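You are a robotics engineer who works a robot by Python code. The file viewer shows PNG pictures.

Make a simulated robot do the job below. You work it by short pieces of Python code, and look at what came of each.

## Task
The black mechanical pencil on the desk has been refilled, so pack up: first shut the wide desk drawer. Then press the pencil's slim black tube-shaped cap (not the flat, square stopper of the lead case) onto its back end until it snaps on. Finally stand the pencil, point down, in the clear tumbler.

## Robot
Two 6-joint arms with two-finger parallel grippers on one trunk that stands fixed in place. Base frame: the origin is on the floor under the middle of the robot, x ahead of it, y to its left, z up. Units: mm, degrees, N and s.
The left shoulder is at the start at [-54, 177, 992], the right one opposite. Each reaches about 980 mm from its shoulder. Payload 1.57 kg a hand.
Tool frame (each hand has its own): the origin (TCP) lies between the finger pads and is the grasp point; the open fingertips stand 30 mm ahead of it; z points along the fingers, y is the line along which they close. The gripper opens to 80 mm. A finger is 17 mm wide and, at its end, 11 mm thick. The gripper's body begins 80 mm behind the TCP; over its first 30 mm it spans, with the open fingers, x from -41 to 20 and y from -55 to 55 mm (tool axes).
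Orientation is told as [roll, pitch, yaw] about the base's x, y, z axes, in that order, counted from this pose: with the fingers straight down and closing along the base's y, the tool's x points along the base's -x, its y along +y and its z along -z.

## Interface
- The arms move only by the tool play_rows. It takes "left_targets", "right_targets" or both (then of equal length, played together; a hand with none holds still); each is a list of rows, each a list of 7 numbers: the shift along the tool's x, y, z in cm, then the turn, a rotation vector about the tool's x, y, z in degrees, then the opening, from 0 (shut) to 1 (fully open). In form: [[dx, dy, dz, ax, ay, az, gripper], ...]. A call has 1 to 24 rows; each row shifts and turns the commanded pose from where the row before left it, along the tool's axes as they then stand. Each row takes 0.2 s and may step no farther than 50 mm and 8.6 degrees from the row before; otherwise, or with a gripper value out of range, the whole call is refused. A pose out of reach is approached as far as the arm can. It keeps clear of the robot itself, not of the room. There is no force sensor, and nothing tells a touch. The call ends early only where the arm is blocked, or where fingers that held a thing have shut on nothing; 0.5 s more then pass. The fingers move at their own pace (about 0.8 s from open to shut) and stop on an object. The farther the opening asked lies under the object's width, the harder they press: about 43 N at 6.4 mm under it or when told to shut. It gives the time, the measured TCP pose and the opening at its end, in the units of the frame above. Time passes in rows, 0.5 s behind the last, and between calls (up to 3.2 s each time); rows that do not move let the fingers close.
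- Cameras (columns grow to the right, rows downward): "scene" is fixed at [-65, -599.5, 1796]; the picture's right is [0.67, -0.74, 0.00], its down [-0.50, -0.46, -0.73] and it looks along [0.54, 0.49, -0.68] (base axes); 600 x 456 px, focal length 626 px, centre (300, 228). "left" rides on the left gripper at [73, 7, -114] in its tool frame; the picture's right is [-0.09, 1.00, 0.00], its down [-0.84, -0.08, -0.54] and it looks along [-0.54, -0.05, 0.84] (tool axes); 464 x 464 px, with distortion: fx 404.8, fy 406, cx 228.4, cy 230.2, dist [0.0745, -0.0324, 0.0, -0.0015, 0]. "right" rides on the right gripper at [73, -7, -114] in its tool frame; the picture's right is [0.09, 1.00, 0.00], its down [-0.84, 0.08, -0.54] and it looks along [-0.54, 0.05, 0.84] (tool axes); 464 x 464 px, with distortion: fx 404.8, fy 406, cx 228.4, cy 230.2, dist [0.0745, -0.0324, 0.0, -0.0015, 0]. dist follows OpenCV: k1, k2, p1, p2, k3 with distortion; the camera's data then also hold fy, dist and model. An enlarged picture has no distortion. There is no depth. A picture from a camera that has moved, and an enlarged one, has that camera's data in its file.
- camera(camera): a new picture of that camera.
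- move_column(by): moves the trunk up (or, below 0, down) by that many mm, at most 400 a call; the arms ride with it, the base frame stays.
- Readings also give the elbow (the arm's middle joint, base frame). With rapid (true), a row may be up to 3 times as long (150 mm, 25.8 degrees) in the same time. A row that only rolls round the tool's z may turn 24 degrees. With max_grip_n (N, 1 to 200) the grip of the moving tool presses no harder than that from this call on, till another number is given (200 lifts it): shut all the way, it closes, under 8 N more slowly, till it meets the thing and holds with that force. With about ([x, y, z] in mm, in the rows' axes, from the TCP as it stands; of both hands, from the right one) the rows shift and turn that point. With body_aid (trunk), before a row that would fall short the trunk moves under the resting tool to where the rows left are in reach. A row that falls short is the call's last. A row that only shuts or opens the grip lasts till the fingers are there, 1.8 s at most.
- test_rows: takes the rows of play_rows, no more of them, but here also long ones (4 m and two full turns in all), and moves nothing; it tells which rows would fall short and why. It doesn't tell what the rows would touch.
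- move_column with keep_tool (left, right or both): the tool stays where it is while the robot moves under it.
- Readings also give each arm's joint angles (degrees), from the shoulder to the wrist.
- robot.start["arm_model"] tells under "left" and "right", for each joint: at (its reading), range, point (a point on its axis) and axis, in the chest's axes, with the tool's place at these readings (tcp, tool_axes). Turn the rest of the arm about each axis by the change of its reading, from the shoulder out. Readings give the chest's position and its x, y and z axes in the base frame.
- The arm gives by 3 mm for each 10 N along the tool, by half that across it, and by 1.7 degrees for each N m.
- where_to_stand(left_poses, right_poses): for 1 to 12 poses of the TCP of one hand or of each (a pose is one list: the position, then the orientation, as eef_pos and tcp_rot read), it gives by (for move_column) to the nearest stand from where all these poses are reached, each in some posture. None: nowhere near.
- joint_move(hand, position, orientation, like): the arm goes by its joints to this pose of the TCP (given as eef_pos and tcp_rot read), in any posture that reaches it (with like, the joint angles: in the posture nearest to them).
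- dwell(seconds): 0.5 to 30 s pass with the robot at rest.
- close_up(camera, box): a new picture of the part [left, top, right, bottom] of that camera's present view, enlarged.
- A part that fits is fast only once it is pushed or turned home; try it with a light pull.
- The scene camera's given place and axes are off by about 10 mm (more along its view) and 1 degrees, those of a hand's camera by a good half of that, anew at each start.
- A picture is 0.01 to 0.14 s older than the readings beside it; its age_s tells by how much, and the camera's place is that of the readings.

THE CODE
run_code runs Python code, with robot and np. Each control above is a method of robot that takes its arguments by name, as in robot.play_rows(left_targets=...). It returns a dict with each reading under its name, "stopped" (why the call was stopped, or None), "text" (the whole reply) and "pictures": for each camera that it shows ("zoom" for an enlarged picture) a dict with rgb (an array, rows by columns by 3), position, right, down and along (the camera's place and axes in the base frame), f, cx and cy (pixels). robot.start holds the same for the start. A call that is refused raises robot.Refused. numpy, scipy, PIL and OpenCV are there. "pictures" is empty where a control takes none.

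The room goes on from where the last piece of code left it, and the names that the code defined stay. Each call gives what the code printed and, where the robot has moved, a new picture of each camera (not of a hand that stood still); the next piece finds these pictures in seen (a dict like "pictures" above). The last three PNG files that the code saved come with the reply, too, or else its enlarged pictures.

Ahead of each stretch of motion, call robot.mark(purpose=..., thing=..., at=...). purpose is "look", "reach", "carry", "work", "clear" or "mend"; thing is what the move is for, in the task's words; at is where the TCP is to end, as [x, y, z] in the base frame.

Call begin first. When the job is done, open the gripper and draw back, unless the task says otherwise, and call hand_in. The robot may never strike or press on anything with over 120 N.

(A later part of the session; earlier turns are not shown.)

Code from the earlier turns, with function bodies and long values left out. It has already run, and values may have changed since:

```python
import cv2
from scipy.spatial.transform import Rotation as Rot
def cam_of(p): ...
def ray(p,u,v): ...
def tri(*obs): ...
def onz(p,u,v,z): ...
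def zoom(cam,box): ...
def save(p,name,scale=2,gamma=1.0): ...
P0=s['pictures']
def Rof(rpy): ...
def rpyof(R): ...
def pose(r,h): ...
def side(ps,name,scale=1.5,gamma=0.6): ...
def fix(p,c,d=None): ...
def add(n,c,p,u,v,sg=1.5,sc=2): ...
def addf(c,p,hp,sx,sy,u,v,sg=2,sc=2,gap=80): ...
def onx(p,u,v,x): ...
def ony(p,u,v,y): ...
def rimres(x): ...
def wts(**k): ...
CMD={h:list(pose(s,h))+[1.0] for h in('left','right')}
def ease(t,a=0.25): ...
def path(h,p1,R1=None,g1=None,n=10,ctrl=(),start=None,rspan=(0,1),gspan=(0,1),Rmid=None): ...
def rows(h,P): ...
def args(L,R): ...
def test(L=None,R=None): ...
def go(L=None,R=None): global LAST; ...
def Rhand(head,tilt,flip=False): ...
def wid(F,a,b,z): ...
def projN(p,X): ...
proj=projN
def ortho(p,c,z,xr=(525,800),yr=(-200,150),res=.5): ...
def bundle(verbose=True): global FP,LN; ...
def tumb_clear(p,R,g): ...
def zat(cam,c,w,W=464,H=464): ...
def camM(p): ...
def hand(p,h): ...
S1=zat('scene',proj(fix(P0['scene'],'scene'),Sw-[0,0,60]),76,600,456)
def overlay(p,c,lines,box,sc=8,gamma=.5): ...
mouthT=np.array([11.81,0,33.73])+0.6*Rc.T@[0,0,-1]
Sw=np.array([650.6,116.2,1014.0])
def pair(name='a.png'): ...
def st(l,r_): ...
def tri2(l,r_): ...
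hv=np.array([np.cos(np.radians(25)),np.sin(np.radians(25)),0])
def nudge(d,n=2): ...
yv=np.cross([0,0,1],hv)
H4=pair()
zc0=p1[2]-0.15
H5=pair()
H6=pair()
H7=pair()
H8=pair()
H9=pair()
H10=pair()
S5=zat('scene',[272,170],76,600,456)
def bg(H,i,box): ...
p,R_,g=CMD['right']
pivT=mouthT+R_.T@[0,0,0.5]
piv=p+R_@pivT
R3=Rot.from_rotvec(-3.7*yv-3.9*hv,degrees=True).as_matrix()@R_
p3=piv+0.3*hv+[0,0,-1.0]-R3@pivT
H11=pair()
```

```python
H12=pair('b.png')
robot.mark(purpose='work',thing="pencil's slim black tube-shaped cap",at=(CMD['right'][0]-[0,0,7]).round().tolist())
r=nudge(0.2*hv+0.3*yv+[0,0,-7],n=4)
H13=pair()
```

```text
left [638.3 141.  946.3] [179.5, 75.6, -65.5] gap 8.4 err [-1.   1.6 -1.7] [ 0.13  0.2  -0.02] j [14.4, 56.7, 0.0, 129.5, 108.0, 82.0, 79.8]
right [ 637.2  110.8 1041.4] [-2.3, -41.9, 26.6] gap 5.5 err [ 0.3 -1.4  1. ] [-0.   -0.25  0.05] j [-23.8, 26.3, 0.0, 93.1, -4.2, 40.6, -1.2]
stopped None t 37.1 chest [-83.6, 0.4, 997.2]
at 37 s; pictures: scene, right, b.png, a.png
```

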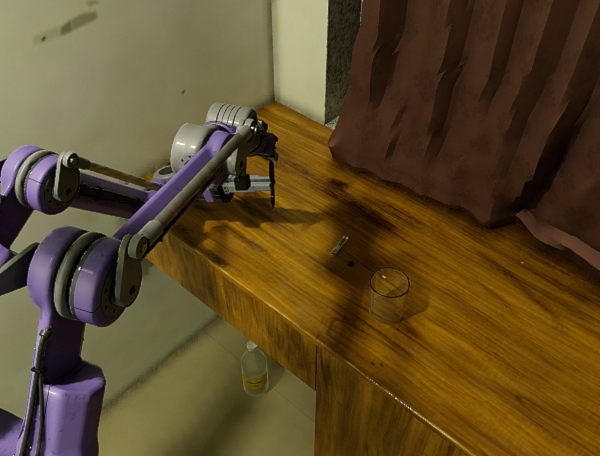

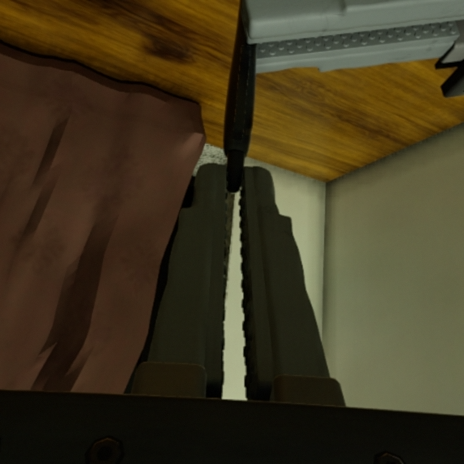

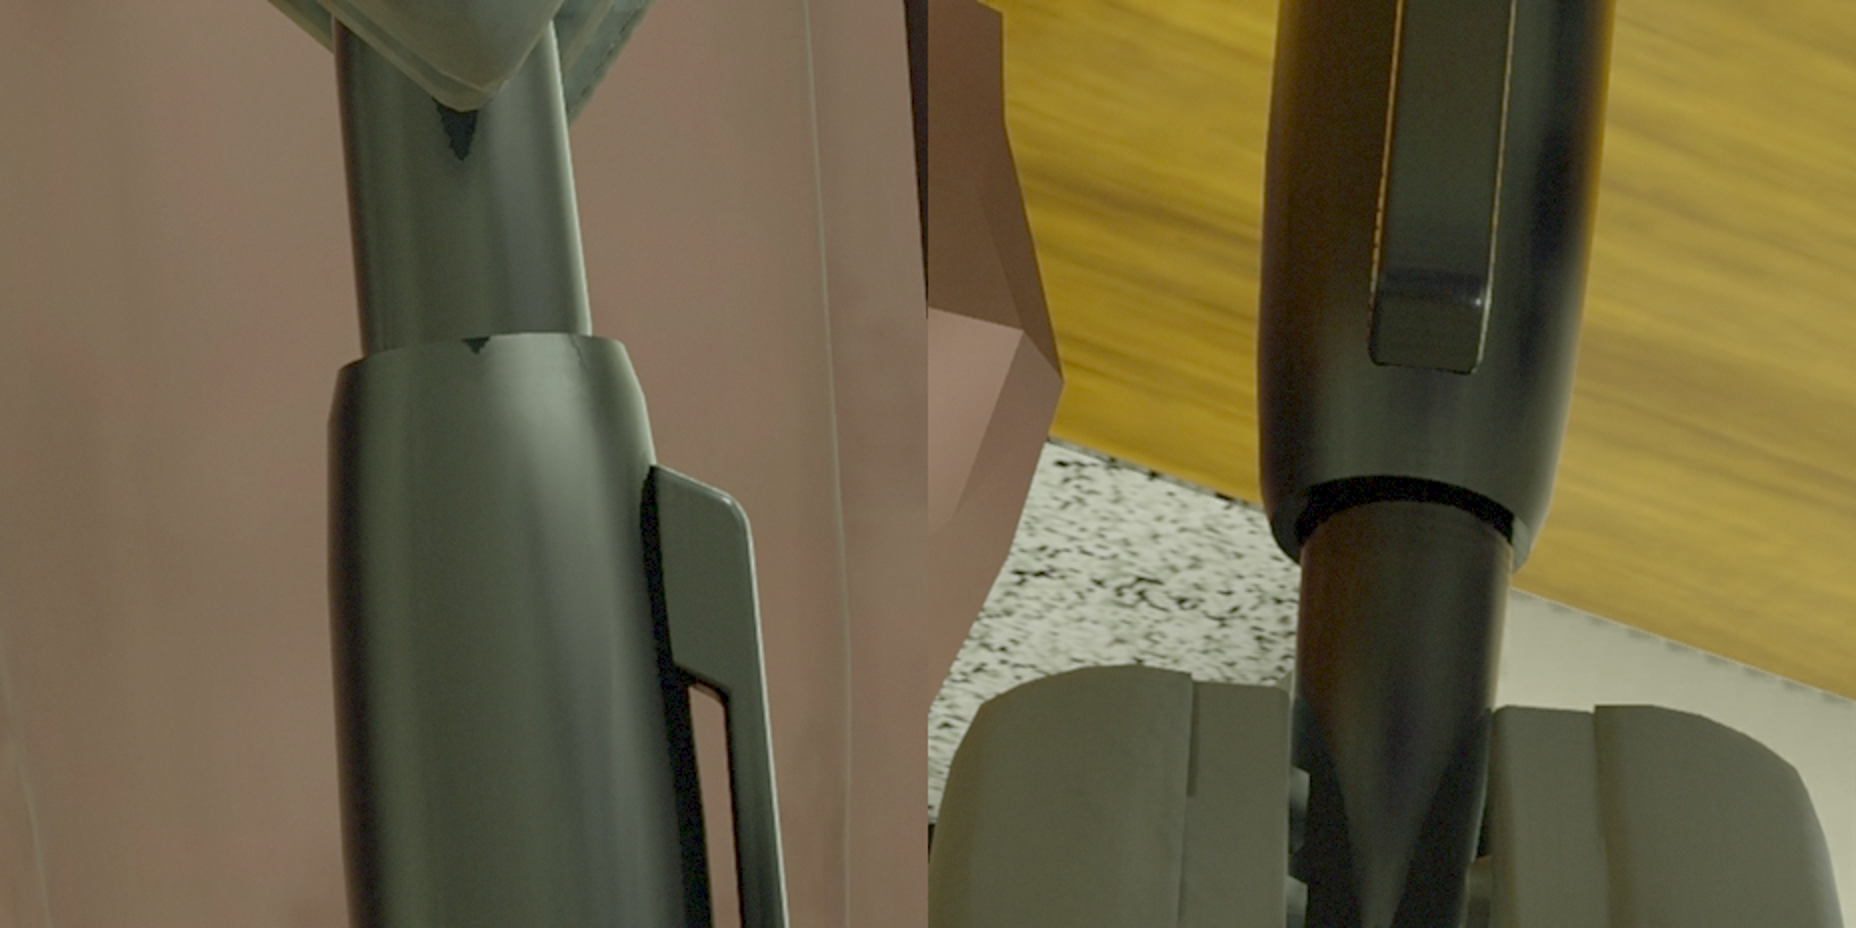

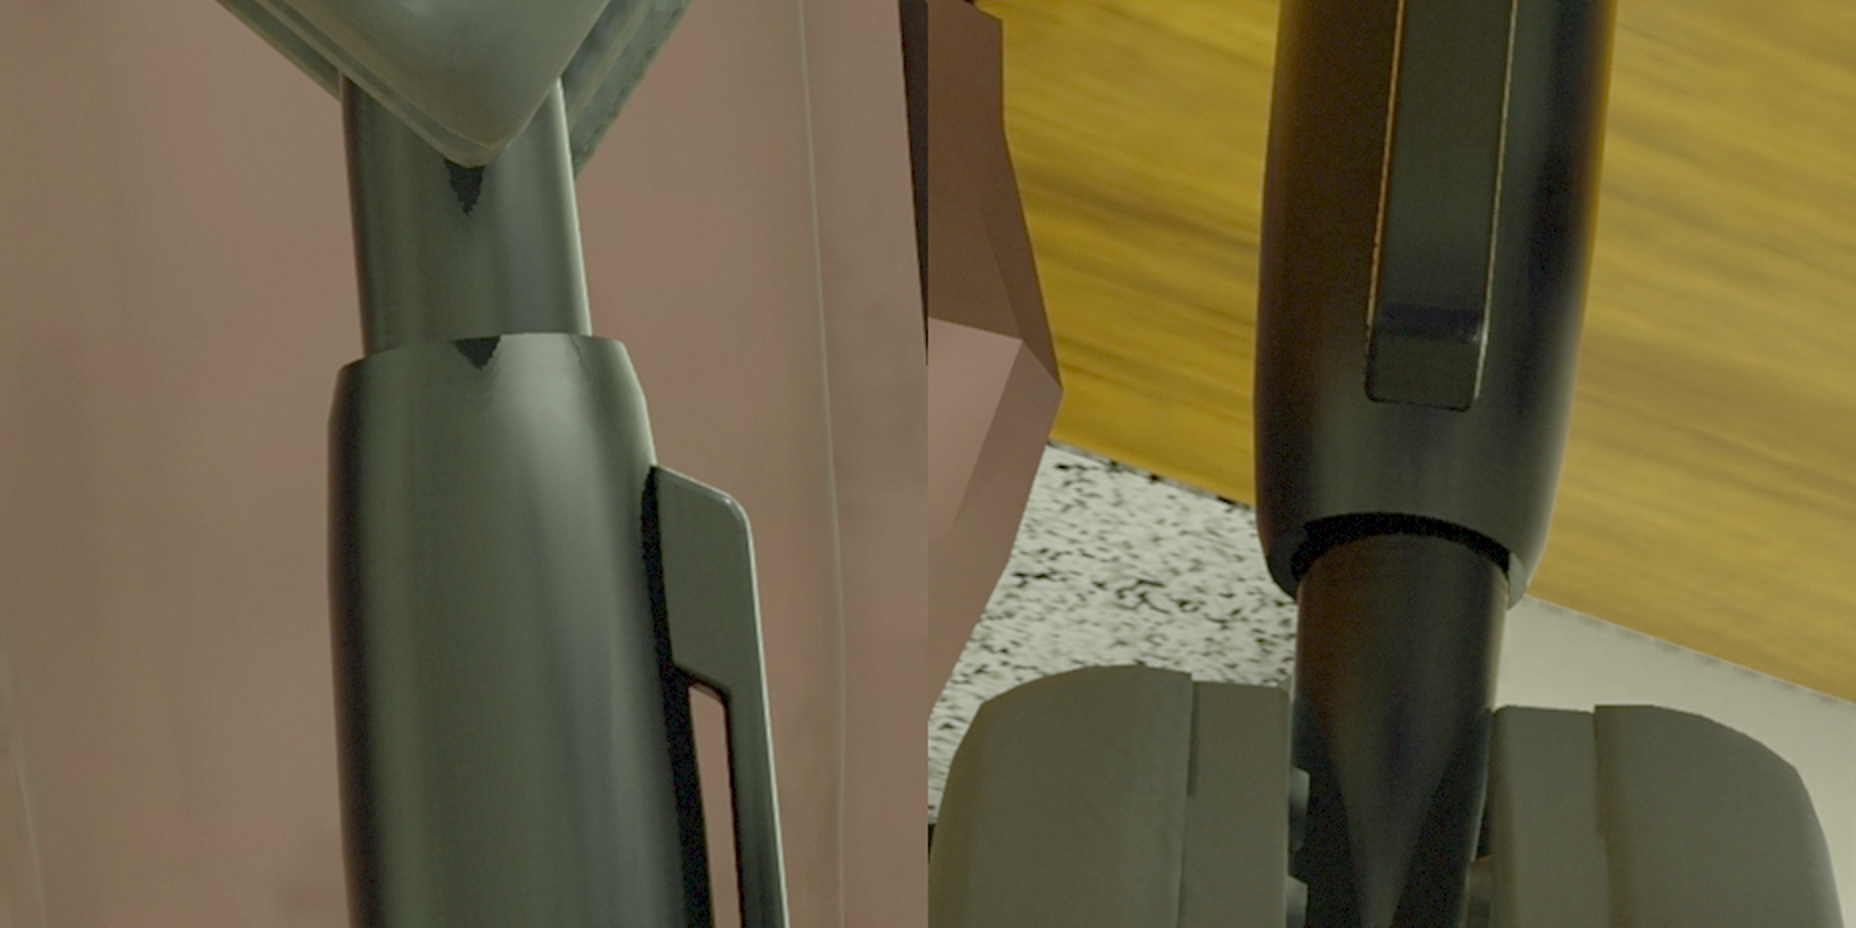

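```python
robot.mark(purpose='work',thing="pencil's slim black tube-shaped cap",at=(CMD['right'][0]-[0,0,3]).round().tolist())
r=nudge(0.2*hv+0.3*yv+[0,0,-3],n=3)
H14=pair()
```

```text
left [639.  141.3 945.8] [179.6, 75.7, -65.4] gap 8.4 err [-0.3  1.9 -2.2] [ 0.23  0.22 -0.01] j [14.5, 56.8, 0.0, 129.6, 107.9, 82.0, 79.8]
right [ 637.6  110.2 1039.8] [-2.3, -42.0, 26.6] gap 5.5 err [ 0.6 -2.3  2.4] [ 0.04 -0.34  0.05] j [-23.9, 26.3, 0.0, 93.5, -4.3, 40.5, -1.1]
stopped None t 37.9 chest [-83.6, 0.4, 997.2]
at 38 s; pictures: scene, a.png
```

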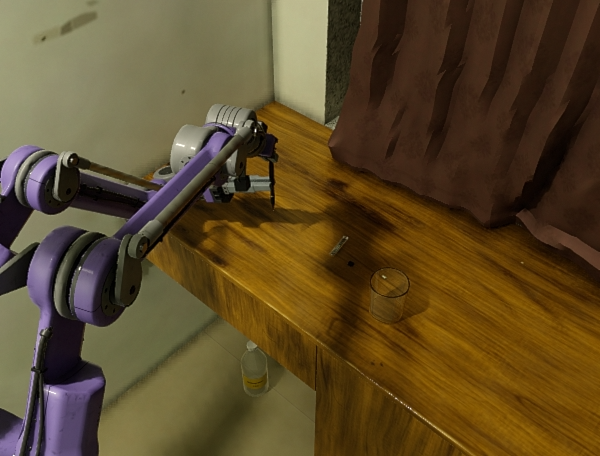

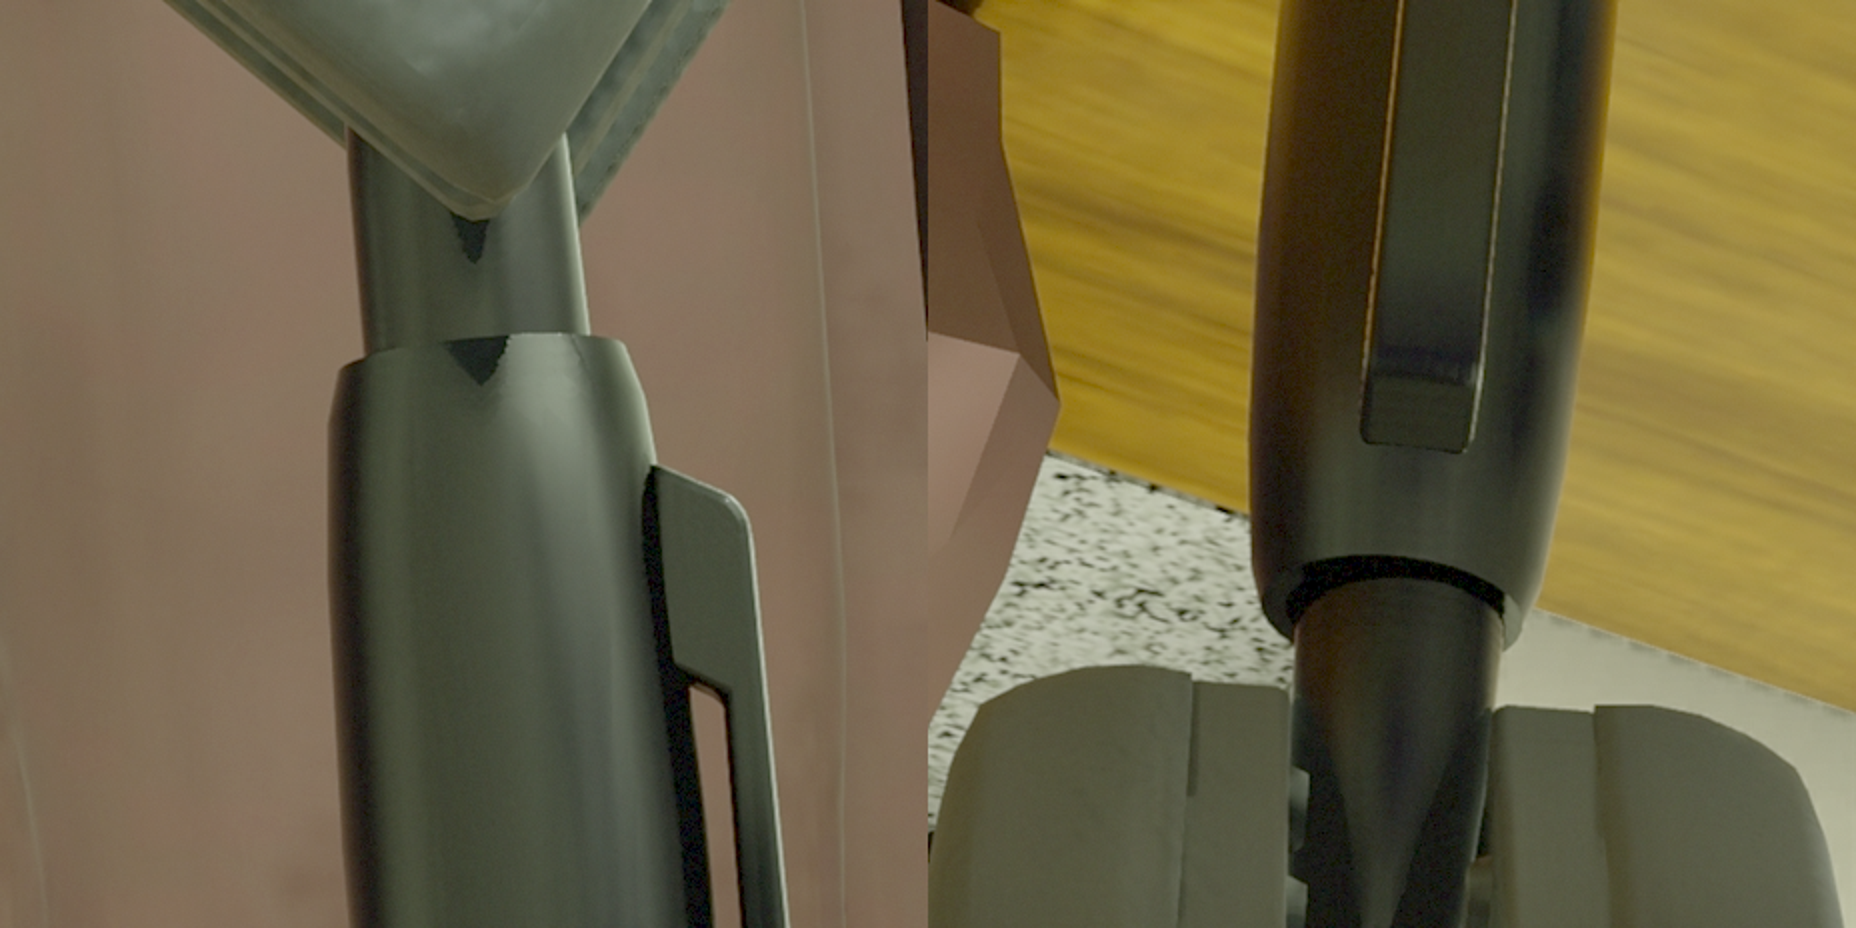

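```python
H14=pair()
S6=zat('scene',proj(fix(P0['scene'],'scene'),Sw-[0,0,60]),76,600,456)
save(np.concatenate([S_['rgb'][270:410,270:350] for S_ in(S1,S6)],1),'b.png',7,.6)
```

```text
at 38 s; pictures: a.png, b.png
```

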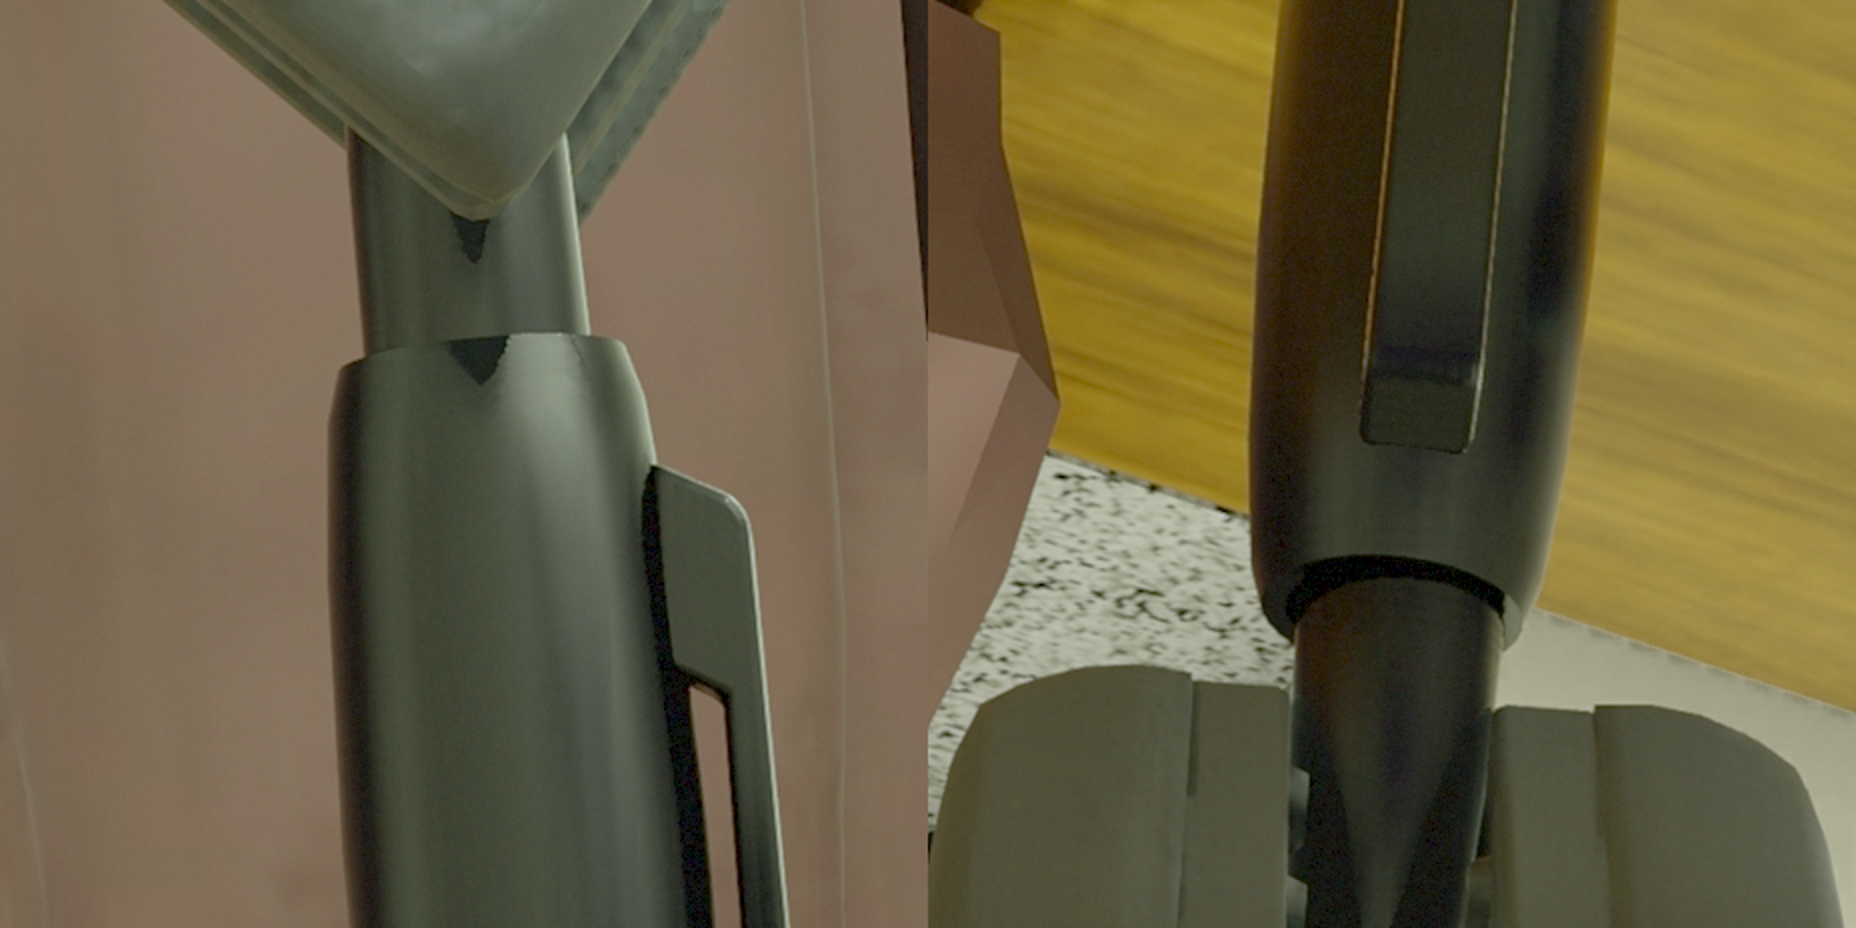

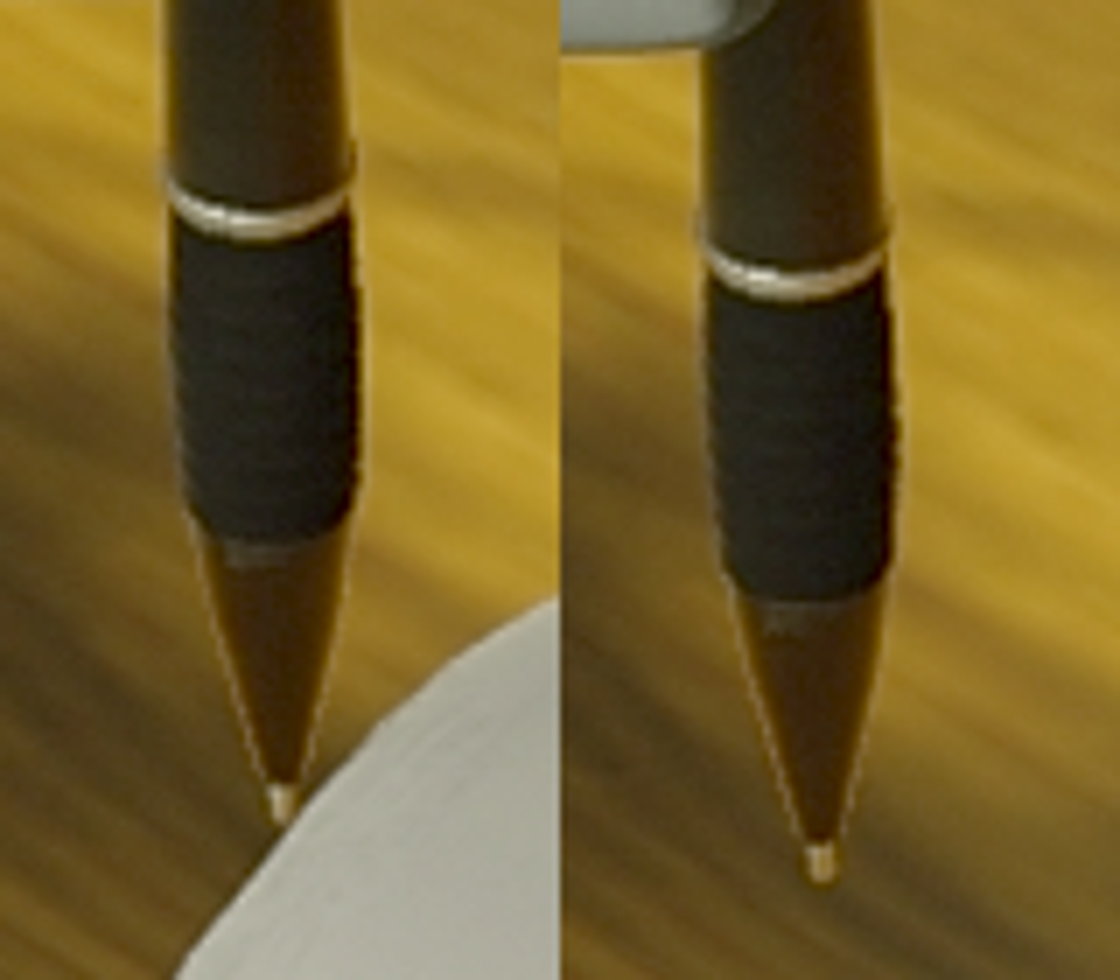

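```python
robot.mark(purpose='work',thing="pencil's slim black tube-shaped cap",at=(CMD['right'][0]-[0,0,3.5]).round().tolist())
r=nudge(0.2*hv+0.3*yv+[0,0,-3.5],n=3)
H15=pair();print(zc0-CMD['right'][0][2])
```

```text
left [637.3 141.8 944.1] [179.1, 75.9, -65.8] gap 8.4 err [-2.   2.4 -3.9] [0.36 0.41 0.07] j [14.5, 56.8, 0.0, 129.7, 107.7, 81.9, 79.9]
right [ 637.9  111.7 1037.3] [-2.4, -41.9, 26.6] gap 5.5 err [ 0.9 -1.2  3.4] [-0.07 -0.28 -0.02] j [-23.9, 26.5, 0.0, 93.9, -4.4, 40.5, -1.0]
stopped None t 38.9 chest [-83.6, 0.4, 997.3]
17.14419898055894
at 39 s; pictures: scene, a.png
```

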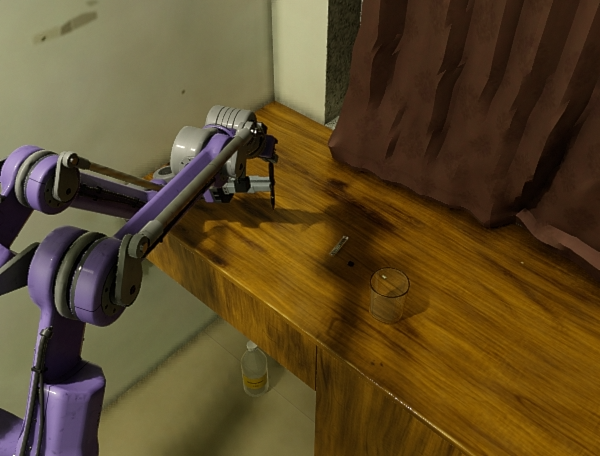

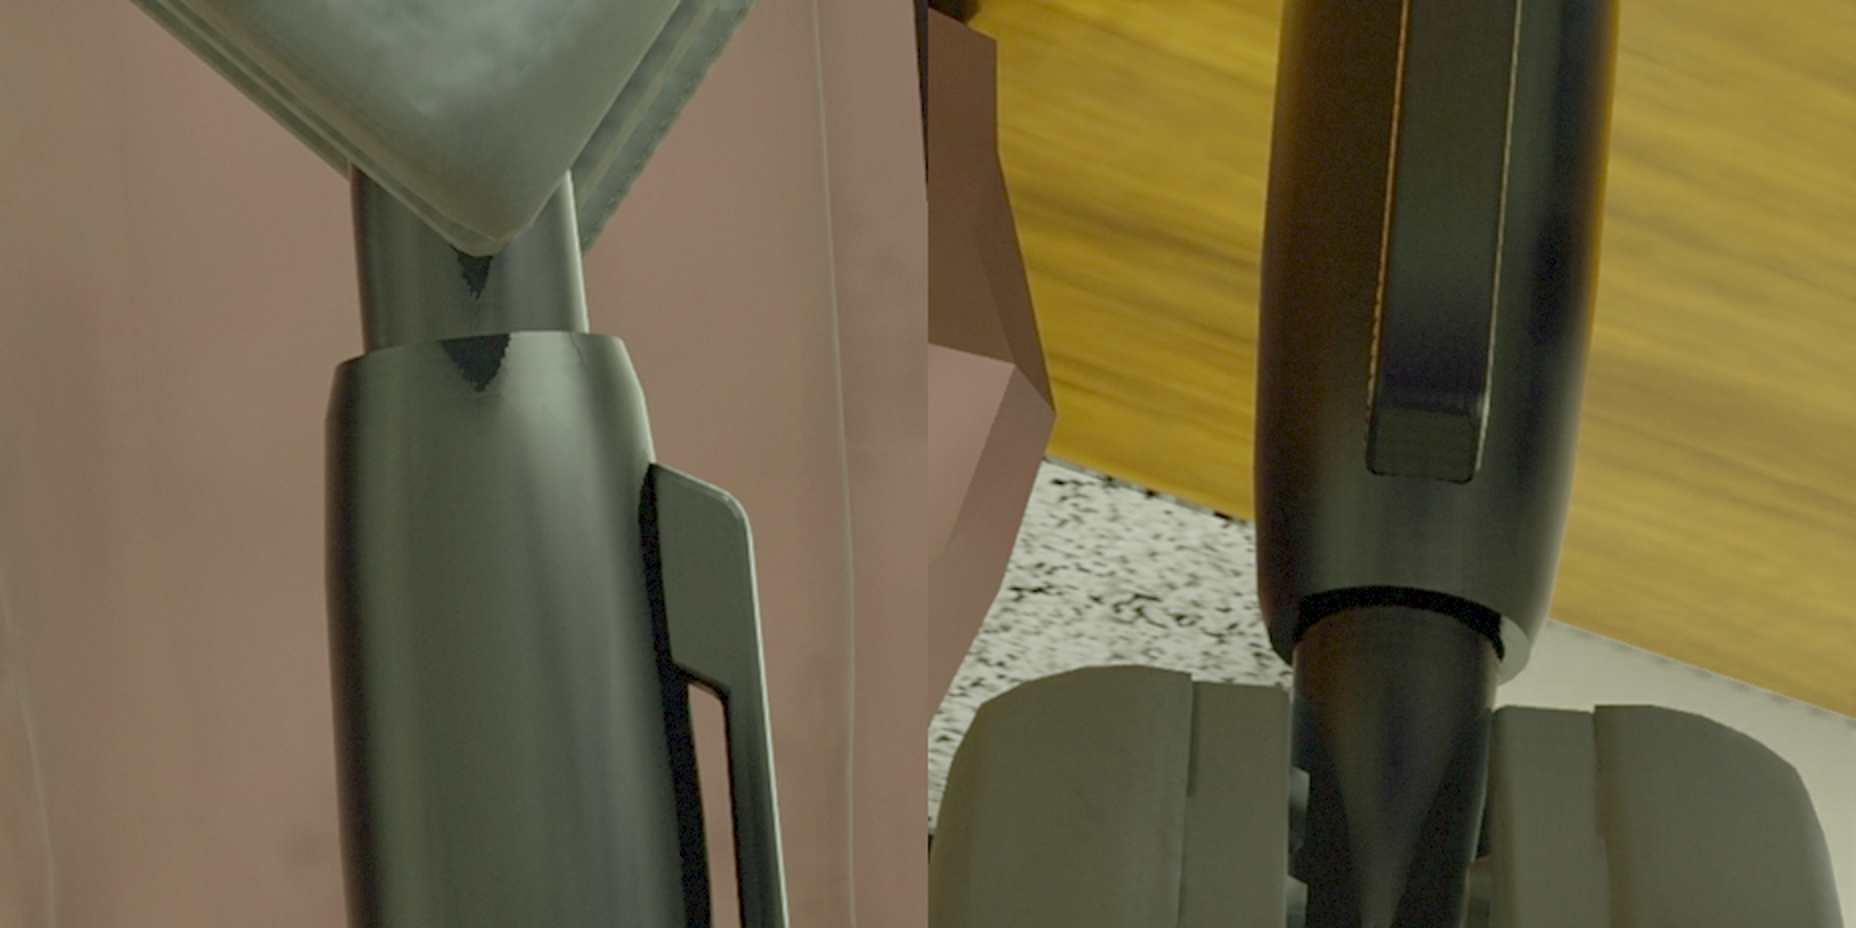

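```python
robot.mark(purpose='work',thing="pencil's slim black tube-shaped cap",at=(CMD['right'][0]+[0,0,8]).round().tolist())
r=nudge(-0.7*hv-0.5*yv+[0,0,8.0],n=3)
H16=pair()
```

```text
left [639.2 140.8 947.4] [179.7, 75.5, -65.1] gap 8.4 err [-0.1  1.4 -0.6] [0.06 0.11 0.19] j [14.4, 56.7, 0.0, 129.5, 108.1, 82.0, 79.6]
right [ 636.3  111.2 1040.9] [-2.2, -41.8, 26.7] gap 5.5 err [-0.3 -1.  -1. ] [ 0.02 -0.13  0.21] j [-23.8, 26.3, 0.0, 93.2, -4.1, 40.7, -1.3]
stopped None t 39.9 chest [-83.6, 0.4, 997.3]
at 40 s; pictures: scene, right, a.png
```

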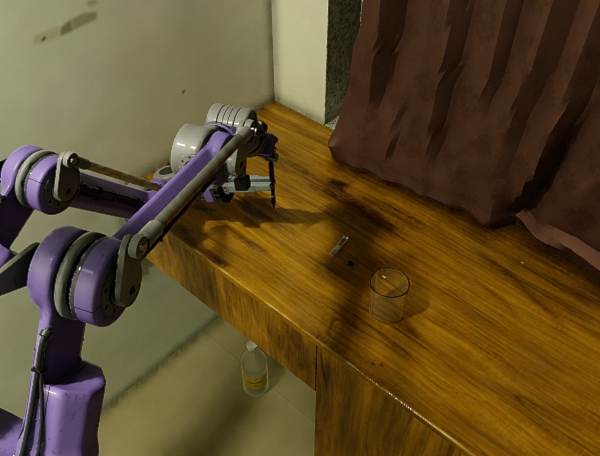

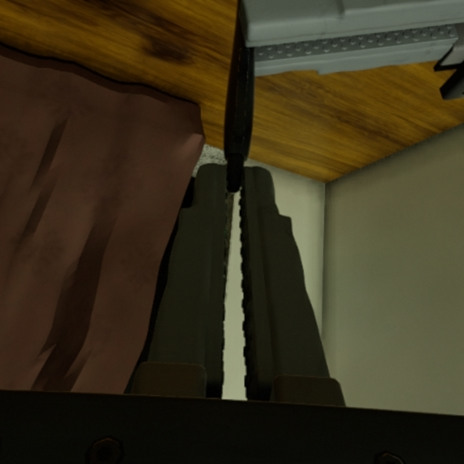

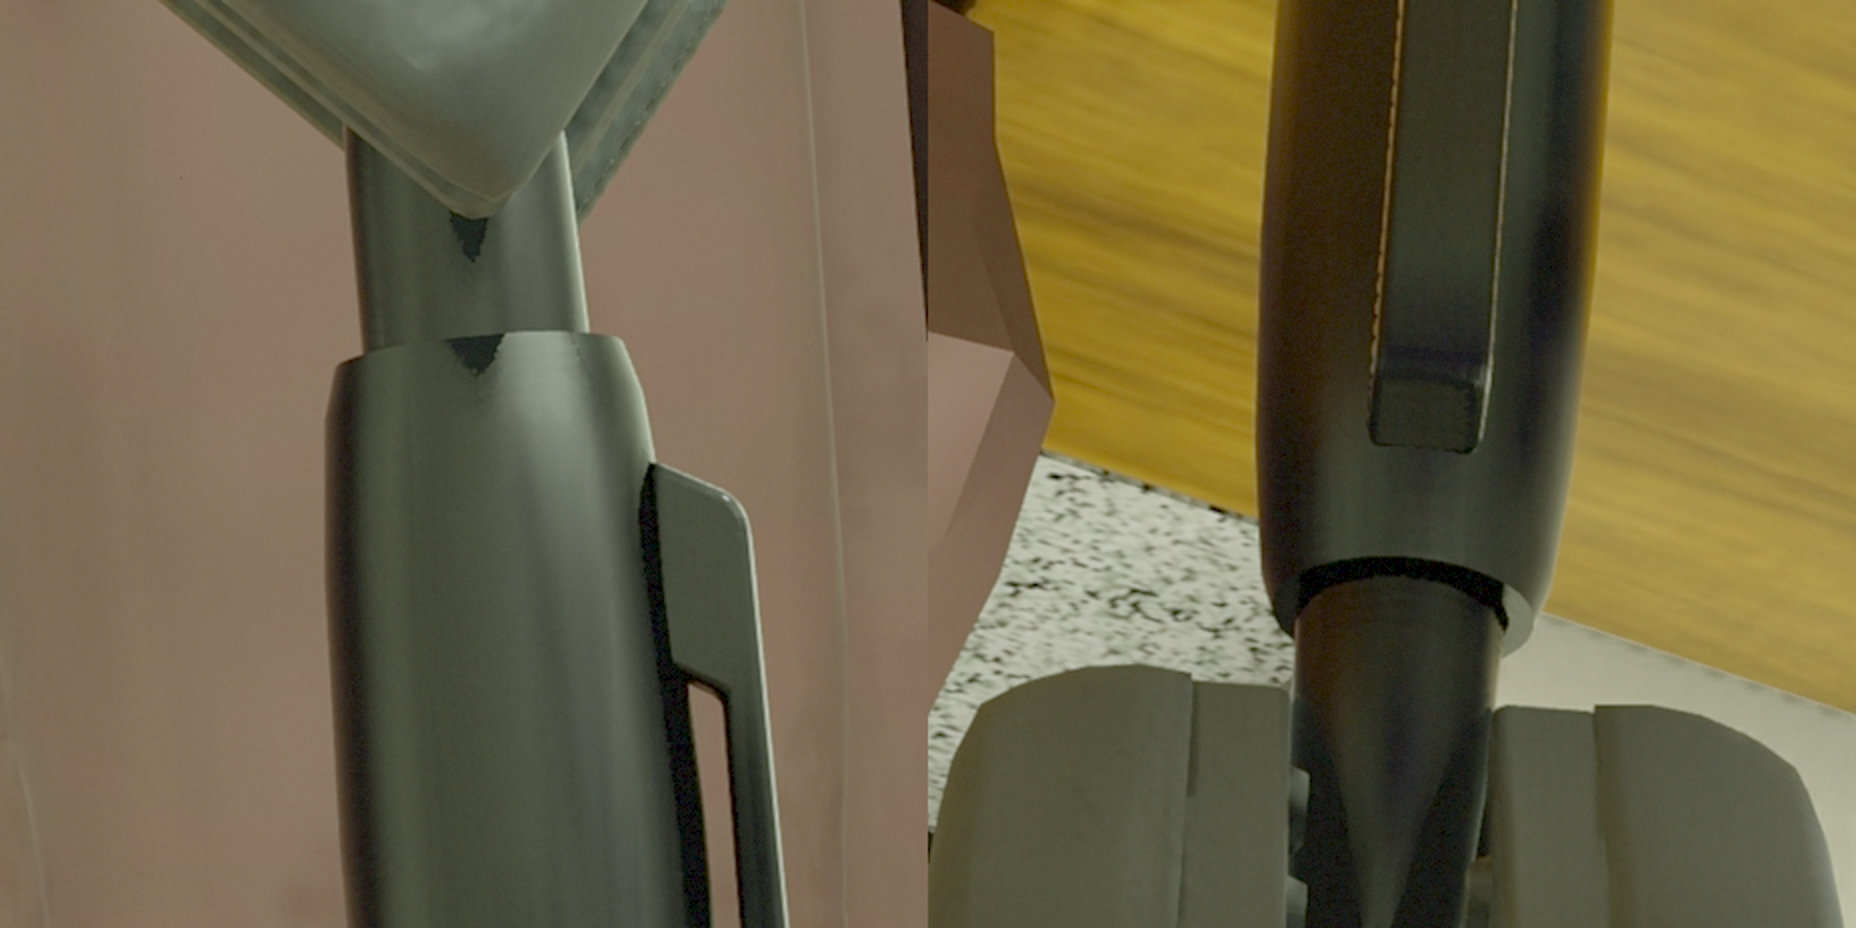

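```python
robot.mark(purpose='work',thing="pencil's slim black tube-shaped cap",at=(CMD['right'][0]+[0,0,2.5]).round().tolist())
r=nudge(-0.2*hv+0.2*yv+[0,0,2.5],n=2)
H17=pair()
```

```text
left [637.9 141.  948. ] [-180.0, 75.2, -64.9] gap 8.4 err [-1.4  1.6  0. ] [-0.18 -0.08  0.1 ] j [14.4, 56.7, 0.0, 129.5, 108.3, 82.0, 79.6]
right [ 637.3  111.7 1044.1] [-2.2, -41.7, 26.7] gap 5.5 err [ 1.  -0.6 -0.3] [-0.03 -0.04  0.21] j [-23.9, 26.3, 0.0, 92.7, -4.3, 40.8, -1.1]
stopped None t 40.5 chest [-83.6, 0.4, 997.3]
at 41 s; pictures: scene, a.png
```

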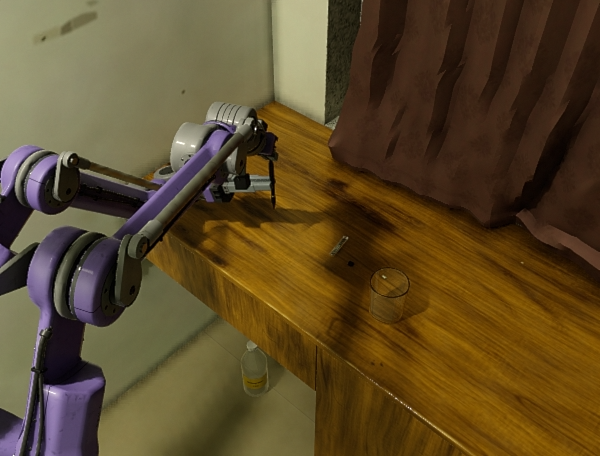

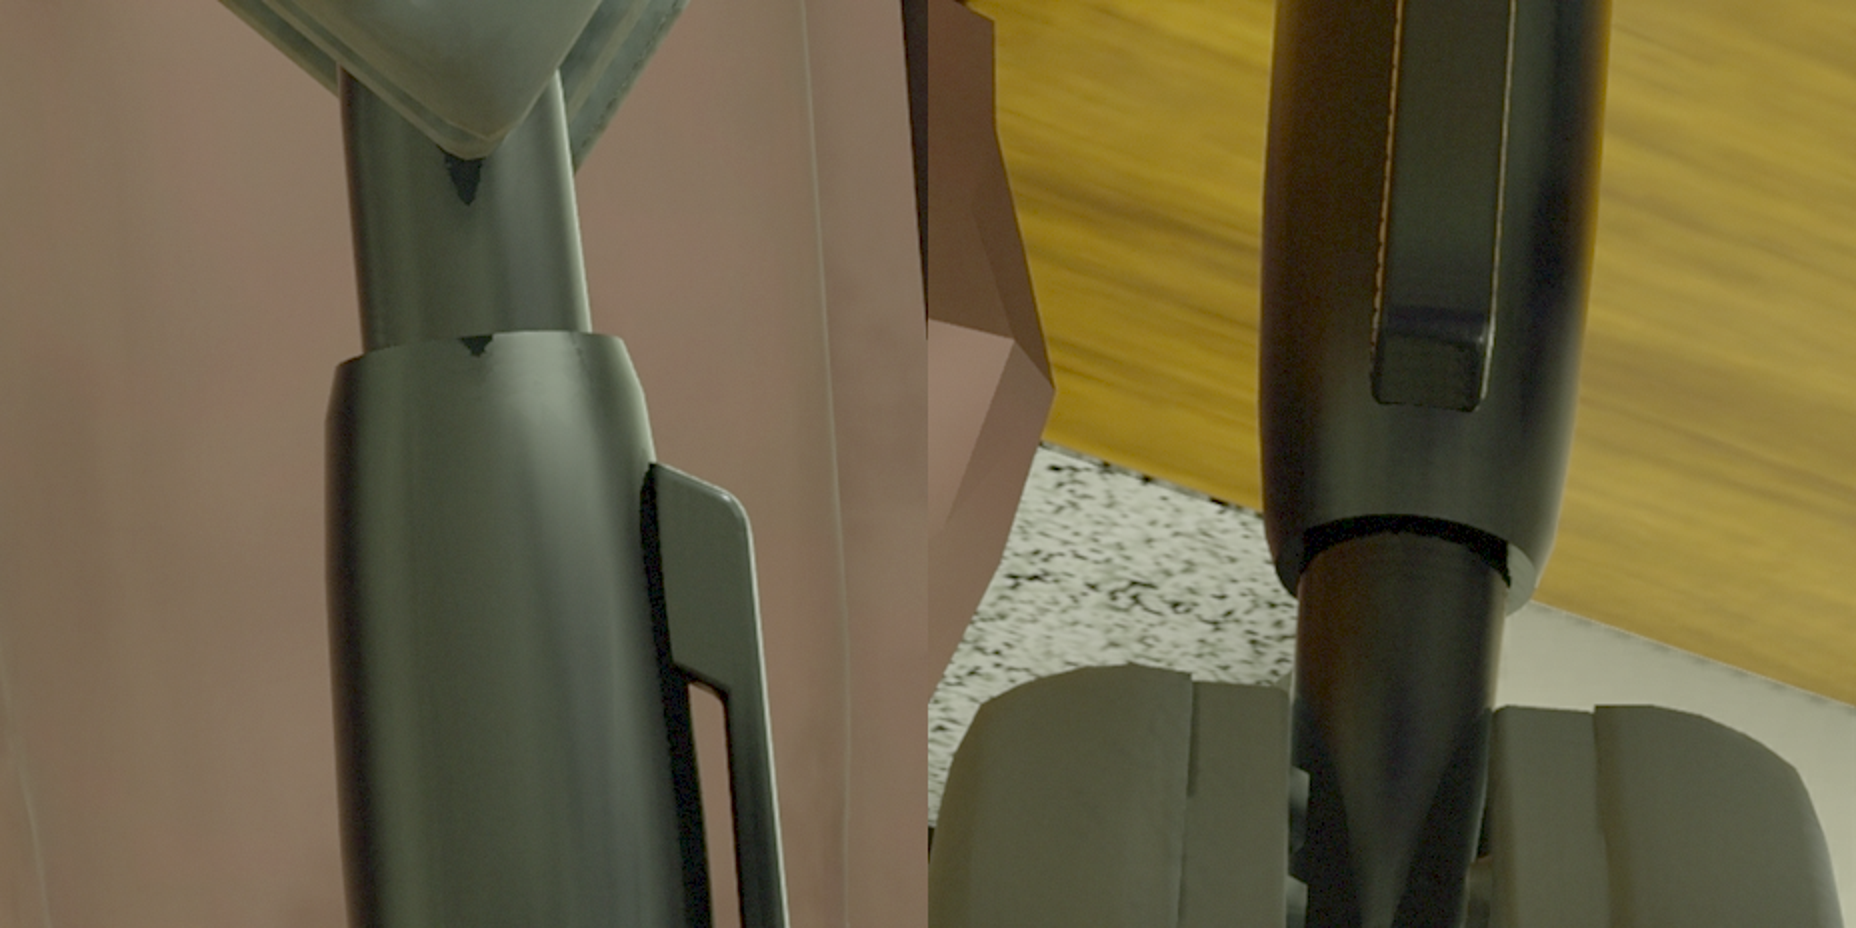

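```python
robot.mark(purpose='work',thing="pencil's slim black tube-shaped cap",at=(CMD['right'][0]+[0,0,1.6]).round().tolist())
r=nudge(-0.1*hv+0.1*yv+[0,0,1.6],n=2)
H18=pair()
```

```text
left [638.2 140.9 948.2] [179.9, 75.1, -65.1] gap 8.4 err [-1.1  1.5  0.2] [-0.28 -0.1  -0.  ] j [14.4, 56.7, 0.0, 129.5, 108.4, 82.0, 79.6]
right [ 637.8  111.7 1044.4] [-2.3, -41.6, 26.5] gap 5.5 err [ 1.6 -0.6 -1.6] [-0.14  0.02 -0.05] j [-23.9, 26.4, 0.0, 92.5, -4.2, 40.9, -1.2]
stopped None t 41.1 chest [-83.6, 0.4, 997.3]
at 41 s; pictures: scene, a.png
```

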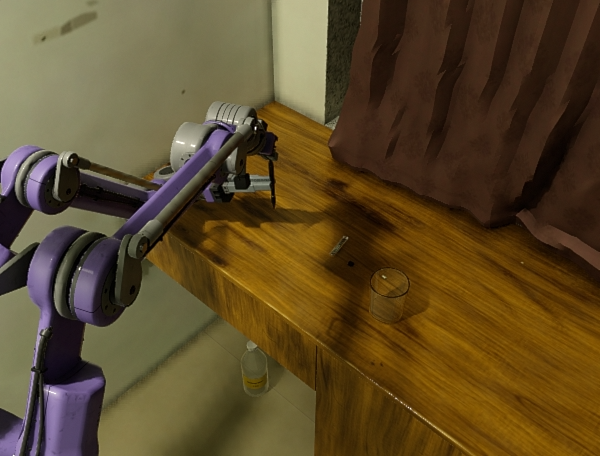

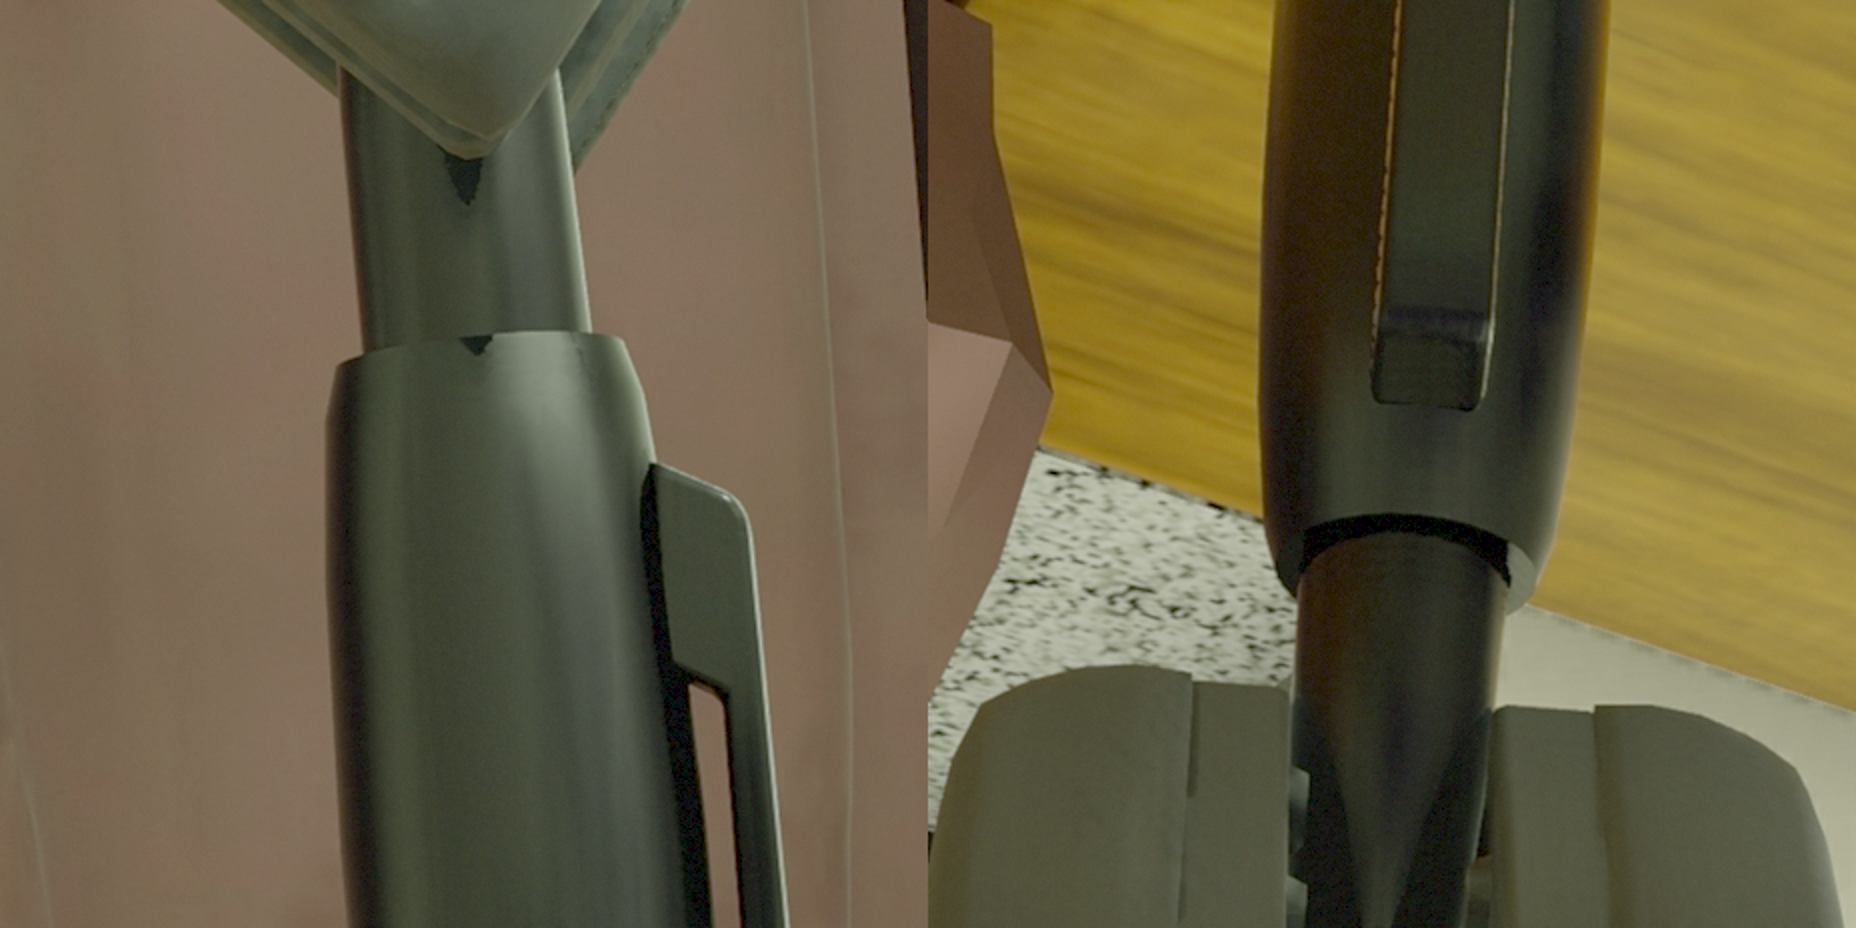

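```python
from scipy.ndimage import gaussian_filter
def edge(img,v,u0,w=5):
    a=gaussian_filter(np.sqrt(img.astype(float)),(1.0,.6,0));g=np.linalg.norm(a[v,2:]-a[v,:-2],axis=1)
    i=int(round(u0))-1;seg=g[i-w:i+w+1];k=seg.argmax();k=min(max(k,1),2*w-1)
    dd=(seg[k-1]-seg[k+1])/(2*(seg[k-1]-2*seg[k]+seg[k+1])+1e-9);return i-w+k+np.clip(dd,-1,1)+1.5
H18=pair()
Hs=dict(H11=H11,H12=H12,H13=H13,H14=H14,H15=H15,H16=H16,H17=H17,H18=H18)
save(np.concatenate([np.concatenate([Hs[k][0]['rgb'][90:230,150:335] for k in ks],1) for ks in(('H11','H12','H13','H14'),('H15','H16','H17','H18'))],0),'a.png',2.6,.5)
save(np.concatenate([np.concatenate([Hs[k][1]['rgb'][215:365,145:330] for k in ks],1) for ks in(('H11','H12','H13','H14'),('H15','H16','H17','H18'))],0),'b.png',2.6,.45)
save(np.concatenate([Hs[k][1]['rgb'][215:365,145:330] for k in('H13','H18')],1),'c.png',5,.4)
```

```text
at 41 s; pictures: a.png, b.png, c.png
```

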